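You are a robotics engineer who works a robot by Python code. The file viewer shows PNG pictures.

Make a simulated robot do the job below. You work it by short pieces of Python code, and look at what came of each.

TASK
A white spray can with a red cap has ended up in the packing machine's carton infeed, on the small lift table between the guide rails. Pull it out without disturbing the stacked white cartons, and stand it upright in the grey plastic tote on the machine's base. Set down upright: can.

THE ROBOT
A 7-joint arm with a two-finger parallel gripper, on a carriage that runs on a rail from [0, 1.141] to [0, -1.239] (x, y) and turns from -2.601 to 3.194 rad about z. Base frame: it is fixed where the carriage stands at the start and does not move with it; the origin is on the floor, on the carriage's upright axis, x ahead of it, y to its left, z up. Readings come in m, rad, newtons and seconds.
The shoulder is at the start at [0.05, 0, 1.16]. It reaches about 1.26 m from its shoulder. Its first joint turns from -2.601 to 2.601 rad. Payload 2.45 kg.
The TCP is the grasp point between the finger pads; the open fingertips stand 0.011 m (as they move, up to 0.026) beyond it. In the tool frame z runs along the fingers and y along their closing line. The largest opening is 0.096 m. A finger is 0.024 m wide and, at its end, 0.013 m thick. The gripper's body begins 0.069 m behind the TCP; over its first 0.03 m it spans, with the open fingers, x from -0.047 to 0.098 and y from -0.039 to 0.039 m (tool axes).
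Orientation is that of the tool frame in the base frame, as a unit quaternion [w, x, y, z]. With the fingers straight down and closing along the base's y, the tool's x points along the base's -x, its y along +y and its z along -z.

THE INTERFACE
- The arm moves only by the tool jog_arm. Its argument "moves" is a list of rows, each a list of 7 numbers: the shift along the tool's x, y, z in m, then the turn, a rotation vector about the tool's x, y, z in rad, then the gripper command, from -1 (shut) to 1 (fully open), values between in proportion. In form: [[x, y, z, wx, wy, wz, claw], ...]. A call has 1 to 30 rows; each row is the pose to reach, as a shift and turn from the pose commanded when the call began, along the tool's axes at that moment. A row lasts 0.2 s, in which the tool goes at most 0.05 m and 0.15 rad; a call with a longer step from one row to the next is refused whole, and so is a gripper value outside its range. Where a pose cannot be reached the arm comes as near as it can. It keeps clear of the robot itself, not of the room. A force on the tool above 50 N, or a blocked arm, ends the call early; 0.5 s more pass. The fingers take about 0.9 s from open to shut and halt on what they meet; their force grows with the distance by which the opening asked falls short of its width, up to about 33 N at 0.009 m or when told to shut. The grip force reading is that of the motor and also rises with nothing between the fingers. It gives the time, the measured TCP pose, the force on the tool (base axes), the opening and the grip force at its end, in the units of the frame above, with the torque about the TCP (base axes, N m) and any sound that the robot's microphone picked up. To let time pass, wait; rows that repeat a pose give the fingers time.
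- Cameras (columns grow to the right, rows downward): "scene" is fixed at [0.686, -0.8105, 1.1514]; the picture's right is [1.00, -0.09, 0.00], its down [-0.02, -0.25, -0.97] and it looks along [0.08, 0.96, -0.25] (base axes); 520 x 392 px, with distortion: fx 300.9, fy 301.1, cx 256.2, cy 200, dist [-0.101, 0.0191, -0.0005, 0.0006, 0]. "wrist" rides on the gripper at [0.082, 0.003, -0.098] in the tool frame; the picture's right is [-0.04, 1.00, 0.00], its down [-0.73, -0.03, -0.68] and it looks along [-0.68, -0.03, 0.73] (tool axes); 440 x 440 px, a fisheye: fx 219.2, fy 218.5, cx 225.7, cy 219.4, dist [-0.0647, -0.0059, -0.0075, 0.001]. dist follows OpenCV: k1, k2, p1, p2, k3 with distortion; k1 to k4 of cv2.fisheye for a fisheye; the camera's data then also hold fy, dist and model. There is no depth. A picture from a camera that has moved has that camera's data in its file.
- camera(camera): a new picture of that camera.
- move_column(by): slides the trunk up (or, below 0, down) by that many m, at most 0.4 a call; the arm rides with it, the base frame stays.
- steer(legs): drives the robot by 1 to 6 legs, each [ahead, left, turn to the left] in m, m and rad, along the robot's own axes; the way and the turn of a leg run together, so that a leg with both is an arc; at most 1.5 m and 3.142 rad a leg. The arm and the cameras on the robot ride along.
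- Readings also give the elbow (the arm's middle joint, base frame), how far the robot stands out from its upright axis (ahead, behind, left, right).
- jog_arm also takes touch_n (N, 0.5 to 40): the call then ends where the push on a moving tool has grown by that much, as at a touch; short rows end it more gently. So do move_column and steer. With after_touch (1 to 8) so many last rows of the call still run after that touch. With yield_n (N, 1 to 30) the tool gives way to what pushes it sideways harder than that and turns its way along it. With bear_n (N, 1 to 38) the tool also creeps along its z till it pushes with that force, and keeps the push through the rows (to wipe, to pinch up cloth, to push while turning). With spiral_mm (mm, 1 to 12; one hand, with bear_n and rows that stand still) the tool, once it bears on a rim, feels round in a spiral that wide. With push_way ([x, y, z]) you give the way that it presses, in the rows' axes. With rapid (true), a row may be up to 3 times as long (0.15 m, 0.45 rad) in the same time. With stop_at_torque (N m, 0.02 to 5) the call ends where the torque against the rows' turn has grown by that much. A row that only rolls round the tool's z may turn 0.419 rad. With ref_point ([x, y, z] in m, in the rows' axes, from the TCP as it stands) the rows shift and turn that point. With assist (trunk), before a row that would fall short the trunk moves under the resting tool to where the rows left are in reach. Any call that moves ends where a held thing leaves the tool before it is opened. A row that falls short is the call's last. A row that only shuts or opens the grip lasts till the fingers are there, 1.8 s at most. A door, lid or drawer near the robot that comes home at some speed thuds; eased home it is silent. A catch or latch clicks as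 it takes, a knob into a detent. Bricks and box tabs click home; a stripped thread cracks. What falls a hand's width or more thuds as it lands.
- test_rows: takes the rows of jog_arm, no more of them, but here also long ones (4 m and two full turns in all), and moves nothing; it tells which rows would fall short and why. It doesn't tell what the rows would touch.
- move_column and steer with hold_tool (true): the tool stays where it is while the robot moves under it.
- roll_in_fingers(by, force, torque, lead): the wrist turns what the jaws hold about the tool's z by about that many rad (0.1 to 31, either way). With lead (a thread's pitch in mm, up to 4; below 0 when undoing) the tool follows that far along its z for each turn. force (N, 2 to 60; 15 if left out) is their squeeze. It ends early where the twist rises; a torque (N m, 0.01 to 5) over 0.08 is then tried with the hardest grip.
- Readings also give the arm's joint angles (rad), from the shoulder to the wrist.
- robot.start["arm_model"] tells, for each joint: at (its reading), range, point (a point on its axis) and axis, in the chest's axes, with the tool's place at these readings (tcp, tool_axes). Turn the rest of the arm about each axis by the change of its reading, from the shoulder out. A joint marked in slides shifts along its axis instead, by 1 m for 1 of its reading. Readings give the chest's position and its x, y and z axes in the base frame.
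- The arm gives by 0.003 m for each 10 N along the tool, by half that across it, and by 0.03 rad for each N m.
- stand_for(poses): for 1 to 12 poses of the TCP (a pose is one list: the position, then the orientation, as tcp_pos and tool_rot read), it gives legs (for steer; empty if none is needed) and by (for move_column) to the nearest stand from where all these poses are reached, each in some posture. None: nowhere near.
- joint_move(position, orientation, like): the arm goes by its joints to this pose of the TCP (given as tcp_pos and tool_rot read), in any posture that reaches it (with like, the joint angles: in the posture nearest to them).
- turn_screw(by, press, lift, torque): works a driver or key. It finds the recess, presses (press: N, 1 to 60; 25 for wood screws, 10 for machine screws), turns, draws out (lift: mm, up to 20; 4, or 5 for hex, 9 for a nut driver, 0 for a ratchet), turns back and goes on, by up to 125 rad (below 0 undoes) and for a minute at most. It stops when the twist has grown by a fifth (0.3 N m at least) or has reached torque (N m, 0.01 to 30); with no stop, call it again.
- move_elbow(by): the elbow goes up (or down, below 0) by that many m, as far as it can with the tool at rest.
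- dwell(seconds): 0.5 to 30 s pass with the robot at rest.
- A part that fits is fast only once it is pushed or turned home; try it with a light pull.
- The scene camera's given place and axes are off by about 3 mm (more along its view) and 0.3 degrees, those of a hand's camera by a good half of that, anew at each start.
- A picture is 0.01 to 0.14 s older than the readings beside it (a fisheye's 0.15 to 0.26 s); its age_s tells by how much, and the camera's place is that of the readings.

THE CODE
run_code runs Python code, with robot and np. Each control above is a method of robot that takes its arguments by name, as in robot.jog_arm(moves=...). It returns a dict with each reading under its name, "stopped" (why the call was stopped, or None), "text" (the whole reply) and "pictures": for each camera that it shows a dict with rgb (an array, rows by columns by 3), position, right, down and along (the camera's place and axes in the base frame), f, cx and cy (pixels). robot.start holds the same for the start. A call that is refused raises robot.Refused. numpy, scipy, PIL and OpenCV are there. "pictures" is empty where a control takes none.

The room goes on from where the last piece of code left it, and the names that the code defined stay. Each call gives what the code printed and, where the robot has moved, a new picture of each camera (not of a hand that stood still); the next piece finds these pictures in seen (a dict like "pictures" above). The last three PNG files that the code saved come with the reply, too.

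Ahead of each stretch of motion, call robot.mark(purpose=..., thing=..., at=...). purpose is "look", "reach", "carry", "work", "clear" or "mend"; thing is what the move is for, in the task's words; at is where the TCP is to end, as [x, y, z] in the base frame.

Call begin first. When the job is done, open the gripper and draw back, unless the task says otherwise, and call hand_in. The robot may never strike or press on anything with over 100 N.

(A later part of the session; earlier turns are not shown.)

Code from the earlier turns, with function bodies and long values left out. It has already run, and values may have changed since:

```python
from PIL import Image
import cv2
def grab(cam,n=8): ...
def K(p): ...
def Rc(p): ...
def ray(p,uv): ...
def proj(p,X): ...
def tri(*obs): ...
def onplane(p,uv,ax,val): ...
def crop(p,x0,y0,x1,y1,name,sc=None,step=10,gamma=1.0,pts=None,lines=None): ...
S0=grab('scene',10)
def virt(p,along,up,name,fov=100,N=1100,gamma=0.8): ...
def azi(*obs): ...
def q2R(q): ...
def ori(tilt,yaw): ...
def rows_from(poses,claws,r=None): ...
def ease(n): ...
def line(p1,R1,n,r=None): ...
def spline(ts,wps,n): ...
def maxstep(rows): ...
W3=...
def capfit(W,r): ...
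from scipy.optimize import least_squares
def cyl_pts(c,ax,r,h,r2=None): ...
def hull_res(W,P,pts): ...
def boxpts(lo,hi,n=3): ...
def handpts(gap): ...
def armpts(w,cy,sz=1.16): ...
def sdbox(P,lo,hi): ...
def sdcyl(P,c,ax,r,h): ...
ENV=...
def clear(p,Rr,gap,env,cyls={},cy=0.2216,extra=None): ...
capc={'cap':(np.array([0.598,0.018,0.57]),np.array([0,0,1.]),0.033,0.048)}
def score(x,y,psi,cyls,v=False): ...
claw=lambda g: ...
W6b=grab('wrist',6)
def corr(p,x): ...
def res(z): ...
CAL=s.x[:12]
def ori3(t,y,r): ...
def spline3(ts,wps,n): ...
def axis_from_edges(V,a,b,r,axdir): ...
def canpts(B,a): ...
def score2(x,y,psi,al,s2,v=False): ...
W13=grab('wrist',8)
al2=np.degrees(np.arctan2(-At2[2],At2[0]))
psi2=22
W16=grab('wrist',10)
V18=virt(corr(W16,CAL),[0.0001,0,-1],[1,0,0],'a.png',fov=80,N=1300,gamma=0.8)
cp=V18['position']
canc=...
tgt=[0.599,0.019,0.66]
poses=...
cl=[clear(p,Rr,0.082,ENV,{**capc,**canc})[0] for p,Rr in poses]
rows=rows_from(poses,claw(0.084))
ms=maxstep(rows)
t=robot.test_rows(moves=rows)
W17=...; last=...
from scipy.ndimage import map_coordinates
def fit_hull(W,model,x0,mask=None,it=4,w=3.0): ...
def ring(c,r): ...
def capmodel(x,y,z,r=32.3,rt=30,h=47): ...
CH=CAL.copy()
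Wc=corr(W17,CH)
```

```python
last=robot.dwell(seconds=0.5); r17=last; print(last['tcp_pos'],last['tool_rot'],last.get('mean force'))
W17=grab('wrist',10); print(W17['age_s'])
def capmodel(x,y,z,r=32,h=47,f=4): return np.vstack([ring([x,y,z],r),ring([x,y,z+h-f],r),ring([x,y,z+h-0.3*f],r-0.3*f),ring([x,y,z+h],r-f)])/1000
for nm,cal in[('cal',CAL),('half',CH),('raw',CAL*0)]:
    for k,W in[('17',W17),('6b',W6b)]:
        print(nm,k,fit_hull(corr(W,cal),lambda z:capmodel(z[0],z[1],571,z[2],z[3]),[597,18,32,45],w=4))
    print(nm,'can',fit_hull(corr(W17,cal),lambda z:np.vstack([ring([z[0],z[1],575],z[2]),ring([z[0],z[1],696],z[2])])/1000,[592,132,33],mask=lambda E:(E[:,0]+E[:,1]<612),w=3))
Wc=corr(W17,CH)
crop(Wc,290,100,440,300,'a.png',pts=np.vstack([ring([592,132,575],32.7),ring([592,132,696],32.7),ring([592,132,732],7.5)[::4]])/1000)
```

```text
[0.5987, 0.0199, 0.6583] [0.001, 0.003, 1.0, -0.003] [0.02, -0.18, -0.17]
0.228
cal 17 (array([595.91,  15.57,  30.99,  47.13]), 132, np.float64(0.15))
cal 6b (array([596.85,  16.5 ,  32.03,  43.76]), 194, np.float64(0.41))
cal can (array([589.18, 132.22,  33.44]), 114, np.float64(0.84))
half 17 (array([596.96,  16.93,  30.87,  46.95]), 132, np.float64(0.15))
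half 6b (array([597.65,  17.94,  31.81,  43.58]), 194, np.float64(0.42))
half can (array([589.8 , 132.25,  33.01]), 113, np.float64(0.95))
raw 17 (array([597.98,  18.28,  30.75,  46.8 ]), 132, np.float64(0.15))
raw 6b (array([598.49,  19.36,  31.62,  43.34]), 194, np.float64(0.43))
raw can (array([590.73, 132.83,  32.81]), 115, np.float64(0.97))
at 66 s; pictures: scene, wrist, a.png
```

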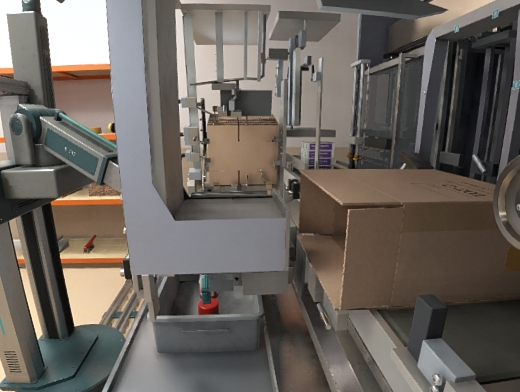

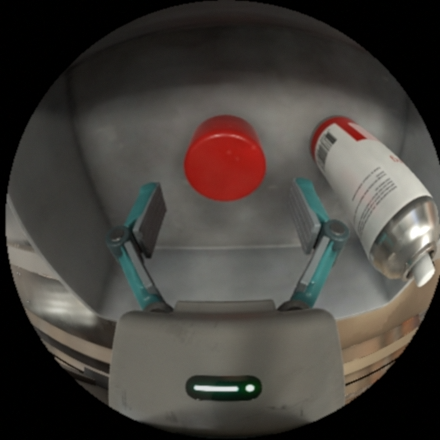

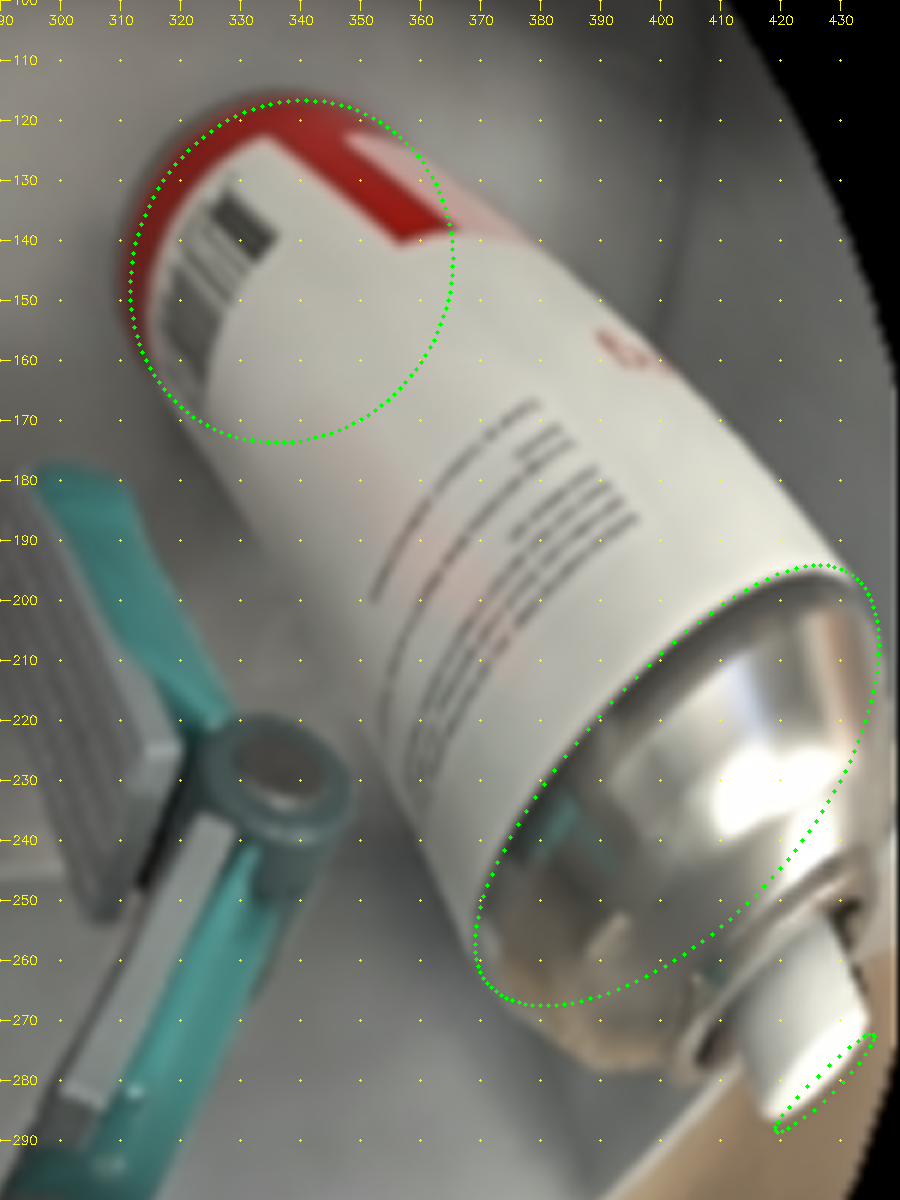

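```python
GC=[0.598,0.018,0.605]
poses=line(GC,ori(0,0),5)
rows=rows_from(poses+[poses[-1]],claw(0.078)); rows.append(rows[-1][:6]+[-1])
robot.mark(purpose="mend",thing="red cap",at=GC)
last=robot.jog_arm(moves=rows); print(last['text']); r18=last
W18=grab('wrist',8)
print('cap in hand',fit_hull(corr(W18,CH),lambda z:capmodel(z[0],z[1],571,z[2],z[3]),[598,18,32,45],w=4,mask=lambda E:(E[:,1]<170)|(E[:,1]>232)))
```

```text
clock: 68.1
tcp_pos: [0.5989, 0.0186, 0.6046]
tool_rot: [0.001, -0.001, 1.0, 0.002]
force: [-0.3, 0.9, 0.1]
mean force: [0.13, 0.06, -0.03]
moment: [0.02, 0.0, 0.03]
finger_gap: 0.065
finger_force: 32.6
joint angles: [0.356, 1.047, 0.108, 0.108, 0.005, -1.045, -0.361]
elbow: [0.5178, 0.0499, 0.8735]
joints allow a turn about the tool's z of: [3.316, -2.618]
trunk travel left (down, up): [-0.665, 0.045]
robot x, y, heading: [-0.0008, 0.2194, -0.006]
stands out: [0.645, 0.219, 1.129, 1.671]
chest position: [0.0004, 0.2216, 1.1599]
chest axes: [[1.0, 0.0, 0.0], [0.0, 1.0, 0.0], [0.0, 0.0, 1.0]]
cap in hand (array([596.05,  16.74,  31.02,  45.9 ]), 111, np.float64(0.2))
at 68 s; pictures: scene, wrist
```

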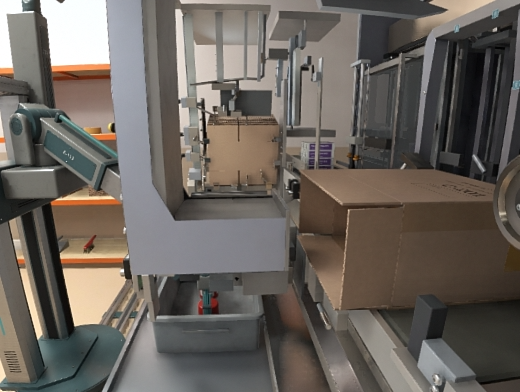

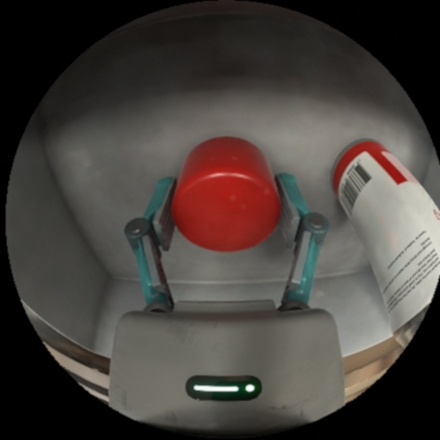

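```python
tgt=[0.5927,0.1325,0.745]
poses=spline([0,0.33,0.5,0.68,0.82,1],[[*last['tcp_pos'],0,0],[0.597,0.026,0.73,0,0],[0.595,0.06,0.783,0,0],[0.593,0.12,0.788,0,0],[tgt[0],tgt[1],0.772,0,0],[*tgt,0,0]],15)
cl=min(clear(p,Rr,0.066,ENV,canc,extra=p+ring([0,0,-0.034],0.033))[0] for p,Rr in poses); print(cl)
rows=rows_from(poses+[poses[-1]]*2,-1); print(maxstep(rows))
robot.mark(purpose="mend",thing="red cap",at=[tgt[0],tgt[1],0.73])
last=robot.jog_arm(moves=rows); print(last['text']); r19=last
W19=grab('wrist',10); Wc=corr(W19,CH)
zb=1000*(last['tcp_pos'][2]-0.0336)
fit=fit_hull(Wc,lambda z:capmodel(z[0],z[1],zb,z[2],z[3]),[590,131,31,46],w=4,mask=lambda E:(E[:,1]<170)|(E[:,1]>232)); print('cap',fit)
crop(Wc,150,60,300,260,'a.png',pts=np.vstack([ring([591.7,131.8,575],32.7),ring([591.7,131.8,696],32.7)])[::2]/1000)
```

```text
(np.float64(0.008000000000000007), 'can', 'canb')
(np.float64(0.03652295995629343), 0.004898969687642658)
clock: 71.6
tcp_pos: [0.5915, 0.1324, 0.7454]
tool_rot: [-0.002, 0.002, 1.0, -0.003]
force: [-0.5, -0.2, -0.7]
mean force: [-0.12, -0.24, -0.13]
moment: [-0.01, 0.01, 0.02]
finger_gap: 0.065
finger_force: 32.3
joint angles: [0.162, 1.227, 0.063, 0.063, -0.005, -1.23, -0.155]
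elbow: [0.5031, 0.1445, 0.997]
joints allow a turn about the tool's z of: [3.142, -2.793]
trunk travel left (down, up): [-0.665, 0.045]
robot x, y, heading: [-0.0008, 0.2194, -0.006]
stands out: [0.64, 0.219, 1.129, 1.671]
chest position: [0.0004, 0.2216, 1.1599]
chest axes: [[1.0, 0.0, 0.0], [0.0, 1.0, 0.0], [0.0, 0.0, 1.0]]
cap (array([590.93, 130.25,  32.08,  43.28]), 108, np.float64(0.34))
at 72 s; pictures: scene, wrist, a.png
```

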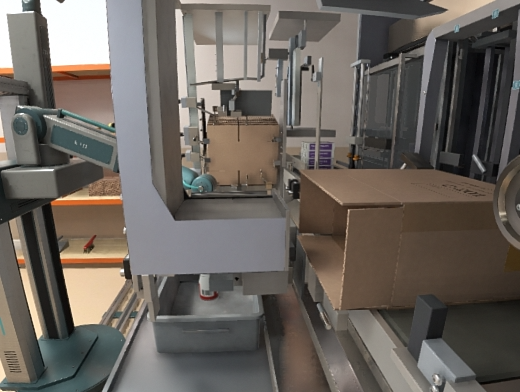

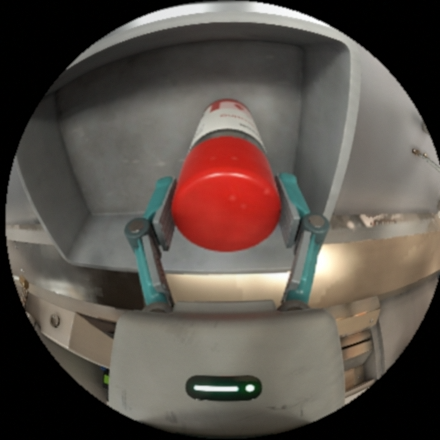

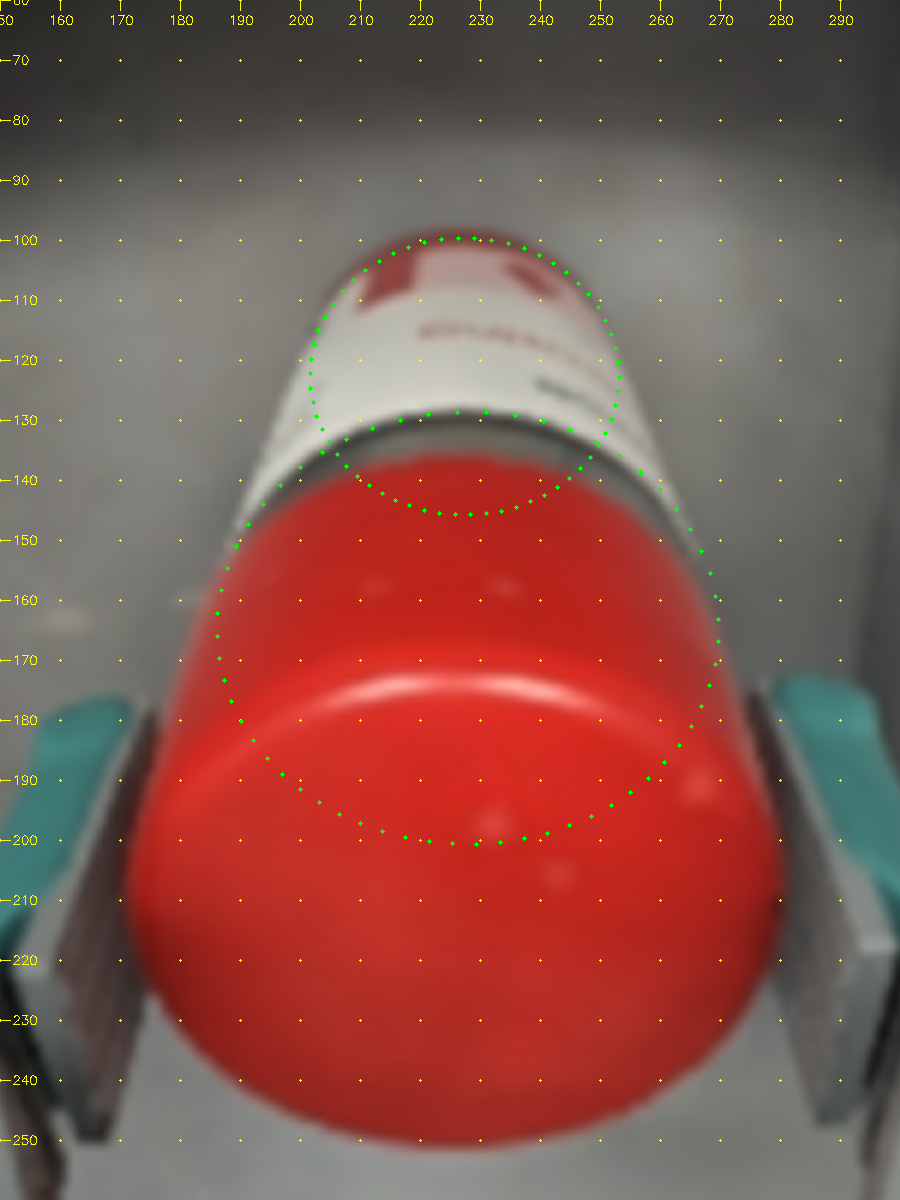

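```python
p=np.array(last['tcp_pos']); R0=q2R(last['tool_rot'])
rows=rows_from([([p[0]+0.0005,p[1]+0.0007,z],R0) for z in np.arange(0.743,0.7235,-0.002)],-1)
last=robot.jog_arm(moves=rows,touch_n=5); print(last['text']); r20=last
W20=grab('wrist',8)
crop(corr(W20,CH),150,60,300,260,'a.png',pts=np.vstack([ring([591.7,131,575],32.7),ring([591.7,131,696],32.7)])[::3]/1000)
```

```text
clock: 73.5
tcp_pos: [0.5929, 0.1334, 0.7373]
tool_rot: [-0.002, 0.002, 1.0, -0.003]
force: [0.9, 0.5, 2.5]
moment: [0.04, -0.04, 0.0]
finger_gap: 0.065
finger_force: 32.5
joint angles: [0.161, 1.211, 0.065, 0.065, -0.003, -1.215, -0.154]
elbow: [0.4999, 0.1486, 0.9883]
joints allow a turn about the tool's z of: [3.142, -2.793]
trunk travel left (down, up): [-0.665, 0.045]
robot x, y, heading: [-0.0008, 0.2194, -0.006]
stands out: [0.64, 0.218, 1.129, 1.671]
chest position: [0.0003, 0.2217, 1.1598]
chest axes: [[1.0, 0.0, 0.0001], [0.0, 1.0, 0.0], [-0.0001, 0.0, 1.0]]
stopped in row 7: the force on the tool changed by as much as was asked; the commanded pose now lies on the row's line, as far along as the tool got
at 74 s; pictures: scene, wrist, a.png
```

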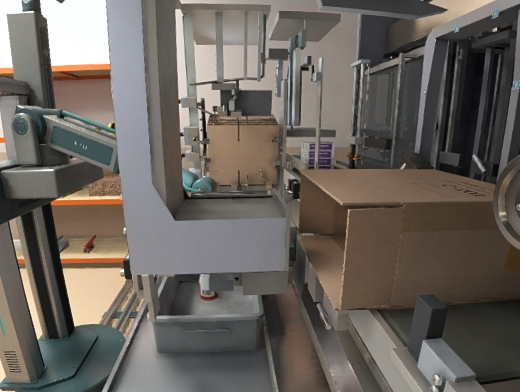

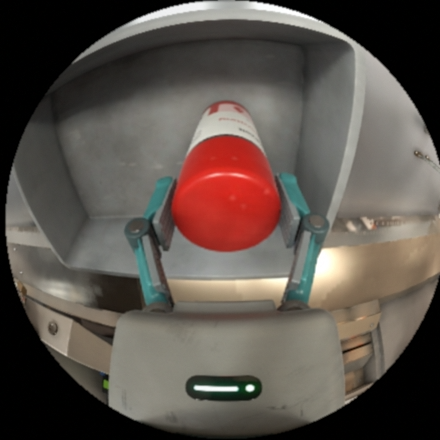

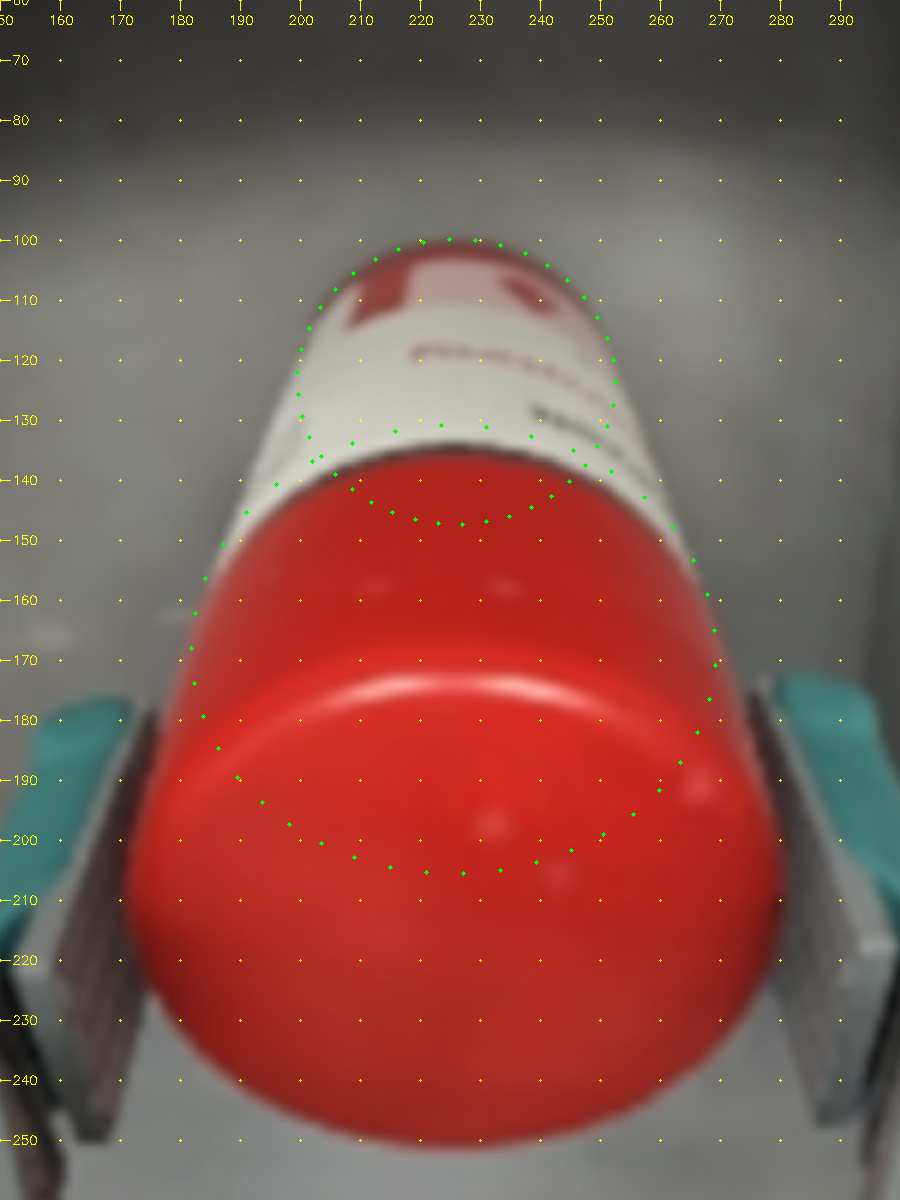

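```python
robot.mark(purpose="mend",thing="red cap",at=[0.5925,0.133,0.73])
last=robot.jog_arm(moves=[[0]*6+[-1]]*7,bear_n=25); print(last['text']); r21=last
W21=grab('wrist',8)
crop(corr(W21,CH),150,60,300,260,'a.png',pts=np.vstack([ring([591.7,131,575],32.7),ring([591.7,131,696],32.7)])[::3]/1000)
```

```text
clock: 75.2
tcp_pos: [0.5917, 0.1337, 0.7348]
tool_rot: [0.0, 0.002, 1.0, -0.003]
force: [0.4, 0.5, 26.3]
mean force: [-0.14, -0.37, 18.95]
moment: [-0.04, -0.01, 0.0]
finger_gap: 0.065
finger_force: 33.2
joint angles: [0.161, 1.208, 0.065, 0.065, -0.005, -1.208, -0.154]
elbow: [0.5021, 0.1479, 0.9859]
joints allow a turn about the tool's z of: [3.142, -2.793]
trunk travel left (down, up): [-0.665, 0.045]
robot x, y, heading: [-0.0008, 0.2194, -0.006]
stands out: [0.639, 0.219, 1.129, 1.671]
chest position: [-0.0018, 0.2207, 1.1594]
chest axes: [[1.0, 0.0, 0.0014], [0.0, 1.0, -0.0002], [-0.0014, 0.0002, 1.0]]
heard: snap
at 75 s; pictures: scene, wrist, a.png
```

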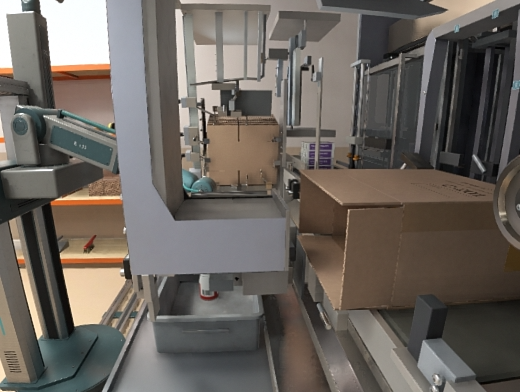

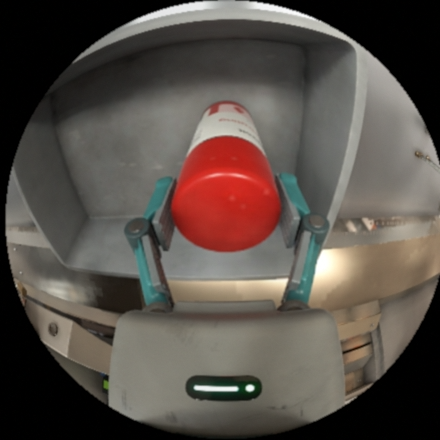

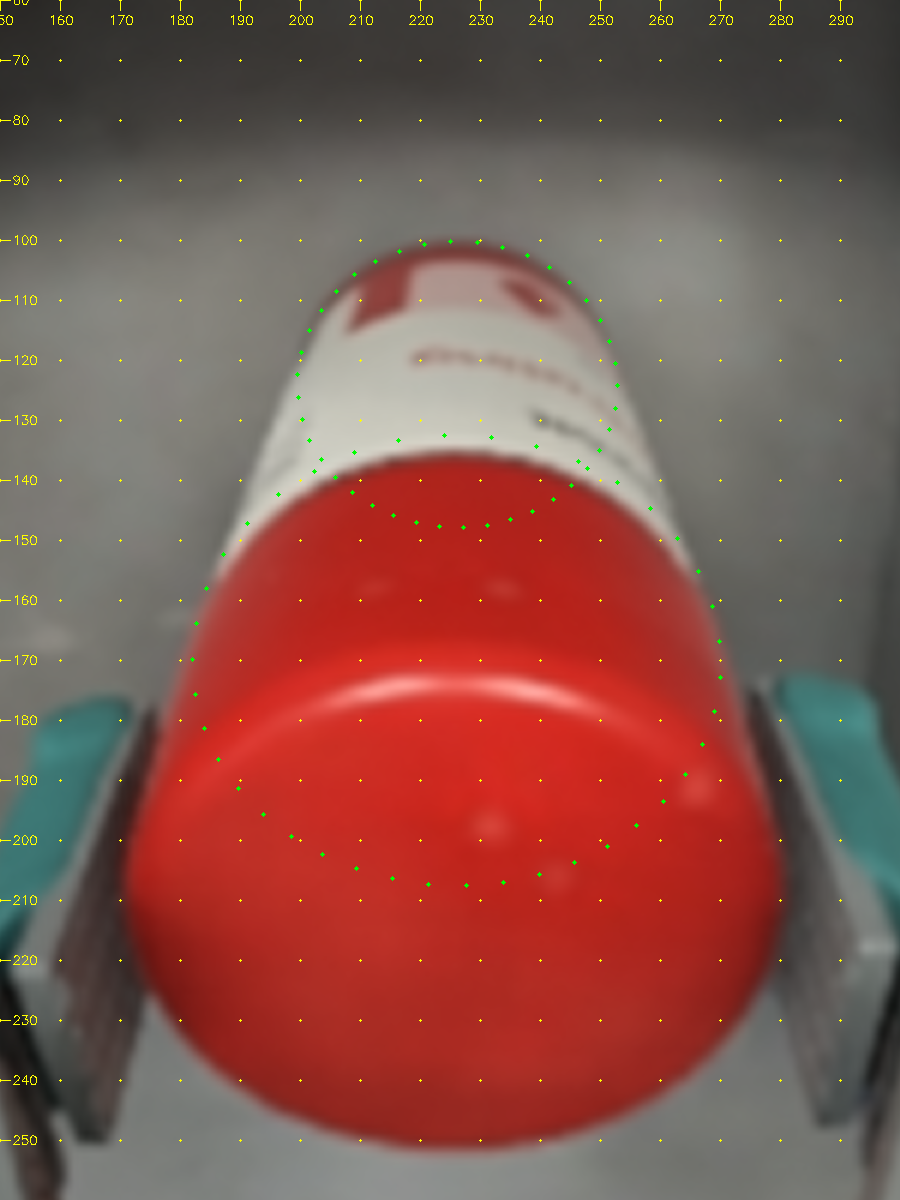

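```python
robot.mark(purpose="work",thing="red cap",at=[0.5925,0.1335,0.739])
last=robot.jog_arm(moves=[[0,0,-d,0,0,0,-1] for d in (0.004,0.008,0.0105,0.012,0.012,0.012,0.012,0.012)]); print(last['text']); r22=last
W22=grab('wrist',8); S22=grab('scene',6)
crop(corr(W22,CH),150,60,300,260,'a.png')
print(np.abs(W22['rgb'][105:145,205:250]-W21['rgb'][105:145,205:250]).mean(),np.abs(W20['rgb'][105:145,205:250]-W21['rgb'][105:145,205:250]).mean())
```

```text
clock: 76.8
tcp_pos: [0.5929, 0.1337, 0.7355]
tool_rot: [-0.002, 0.001, 1.0, -0.002]
force: [-0.1, -0.4, -2.9]
mean force: [-0.14, -0.21, -3.18]
moment: [-0.03, 0.02, -0.02]
finger_gap: 0.065
finger_force: 32.5
joint angles: [0.161, 1.211, 0.065, 0.065, -0.005, -1.215, -0.154]
elbow: [0.5028, 0.1472, 0.9907]
joints allow a turn about the tool's z of: [3.142, -2.793]
trunk travel left (down, up): [-0.665, 0.045]
robot x, y, heading: [-0.0008, 0.2194, -0.006]
stands out: [0.641, 0.218, 1.129, 1.671]
chest position: [0.0001, 0.2209, 1.1597]
chest axes: [[1.0, 0.0, -0.0002], [0.0, 1.0, 0.0], [0.0002, 0.0, 1.0]]
2.004722 7.7122684
at 77 s; pictures: scene, wrist, a.png
```

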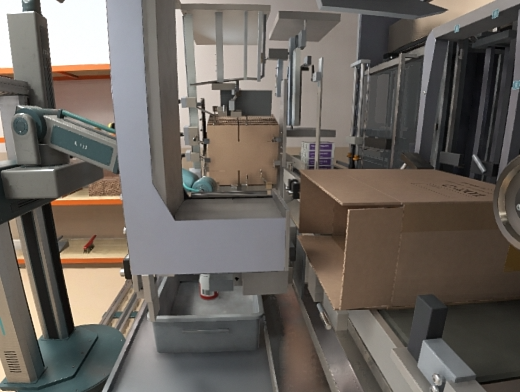

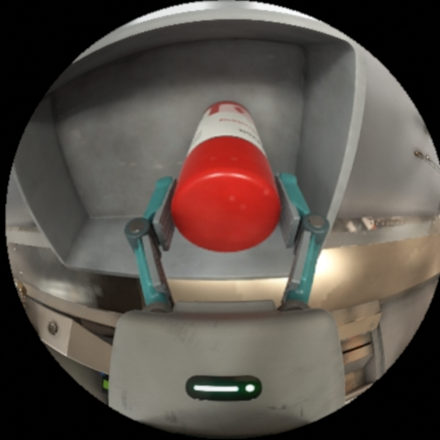

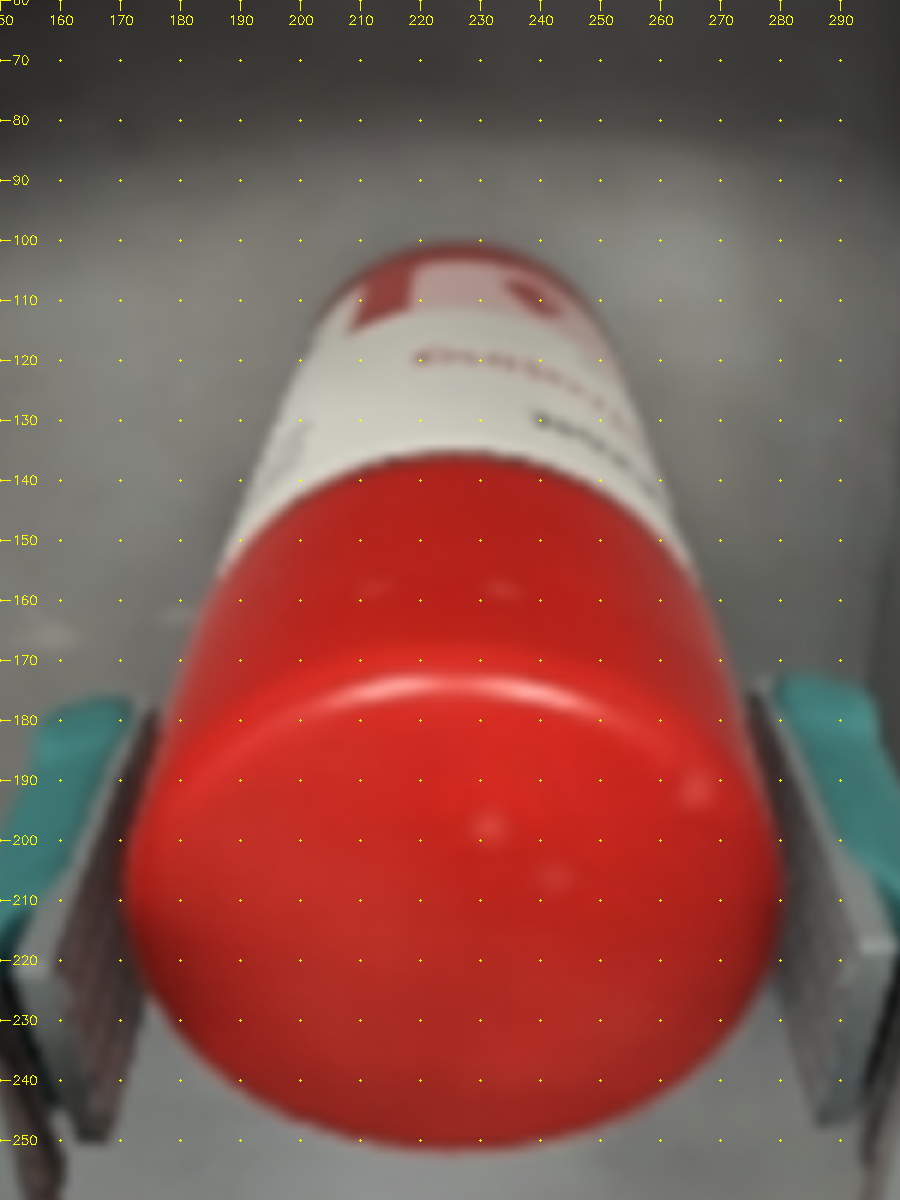

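```python
robot.mark(purpose="clear",thing="spray can",at=[0.593,0.134,0.90])
last=robot.jog_arm(moves=[[0,0,0.002,0,0,0,-1],[0,0,0.003,0,0,0,-1],[0,0,0.003,0,0,0,-1]]); print(last['tcp_pos'],last['force'],last.get('mean force'),last.get('heard'))
last=robot.jog_arm(moves=[[0]*6+[0.9]]+[[0,0,-0.165*float(s),0,0,0,1] for s in ease(8)]+[[0,0,-0.165,0,0,0,1]]); print(last['text'])
W23=grab('wrist',8); S23=grab('scene',10)
Wc=corr(W23,CH)
V20=virt(Wc,[0.3,0,-1],[1,0,0],'a.png',fov=90,N=1100)
print('cap on can',fit_hull(Wc,lambda z:capmodel(z[0],z[1],z[2],31.5,46),[592,131,701],mask=lambda E:E[:,1]>115,w=3))
def cut(p,b,sc): return cv2.resize(np.clip(p['rgb'][b[1]:b[3],b[0]:b[2]],0,255).astype(np.uint8),None,fx=sc,fy=sc,interpolation=cv2.INTER_CUBIC)
Image.fromarray(np.vstack([np.hstack([cut(S0,(280,120,360,180),8),cut(S23,(280,120,360,180),8)]),np.hstack([cut(S0,(130,260,290,360),4),cut(S23,(130,260,290,360),4)])])).save('b.png')
```

```text
[0.5927, 0.1327, 0.7349] [-0.5, -0.3, 0.4] None None
clock: 80.2
tcp_pos: [0.5924, 0.134, 0.8996]
tool_rot: [-0.001, 0.002, 1.0, -0.002]
force: [-0.2, 0.3, 0.9]
moment: [0.03, 0.0, -0.02]
finger_gap: 0.0959
finger_force: 0.1
joint angles: [0.157, 1.492, 0.045, 0.045, -0.003, -1.494, -0.154]
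elbow: [0.4963, 0.1471, 1.1236]
joints allow a turn about the tool's z of: [3.142, -2.793]
trunk travel left (down, up): [-0.665, 0.045]
robot x, y, heading: [-0.0008, 0.2194, -0.006]
stands out: [0.64, 0.218, 1.129, 1.671]
chest position: [-0.0001, 0.2209, 1.1597]
chest axes: [[1.0, 0.0, 0.0], [0.0, 1.0, 0.0], [0.0, 0.0, 1.0]]
cap on can (array([592.88, 131.83, 702.3 ]), 50, np.float64(0.05))
at 80 s; pictures: scene, wrist, a.png, b.png
```

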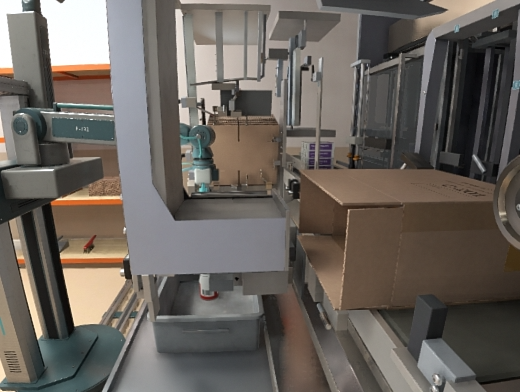

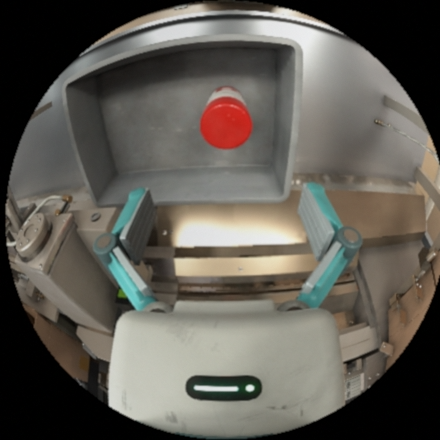

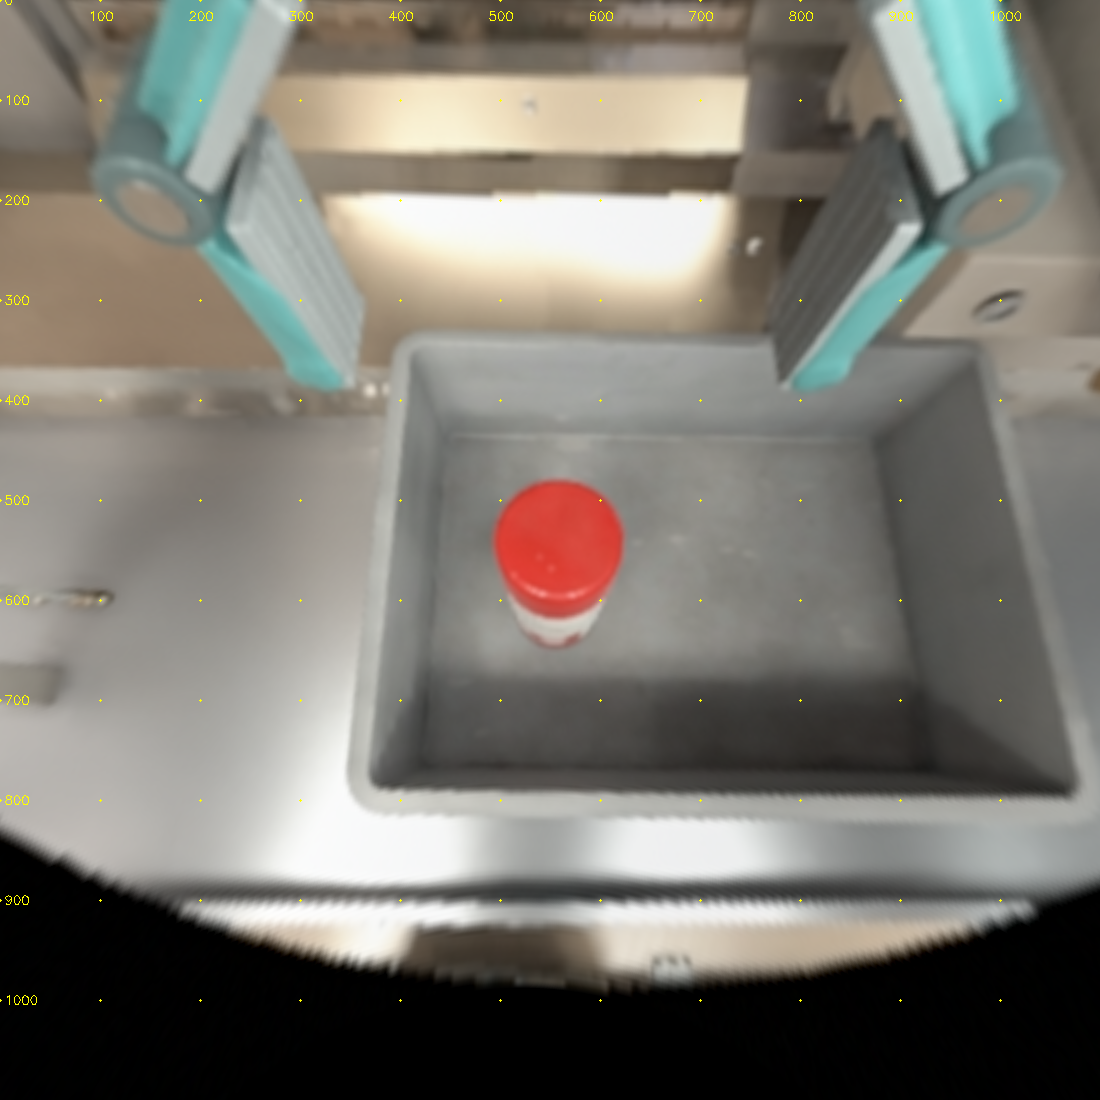

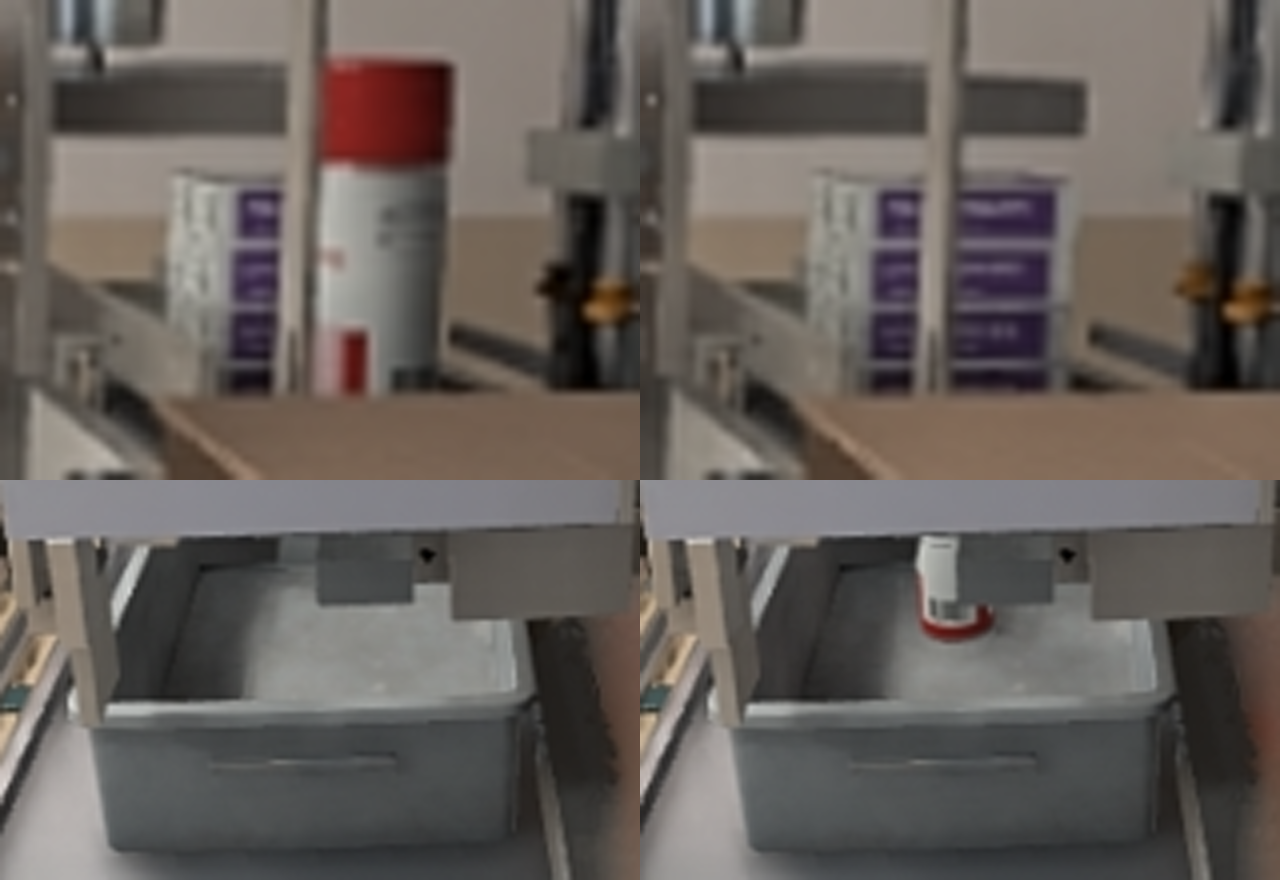

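Request:
hand_in()

```text
Handed in.
```

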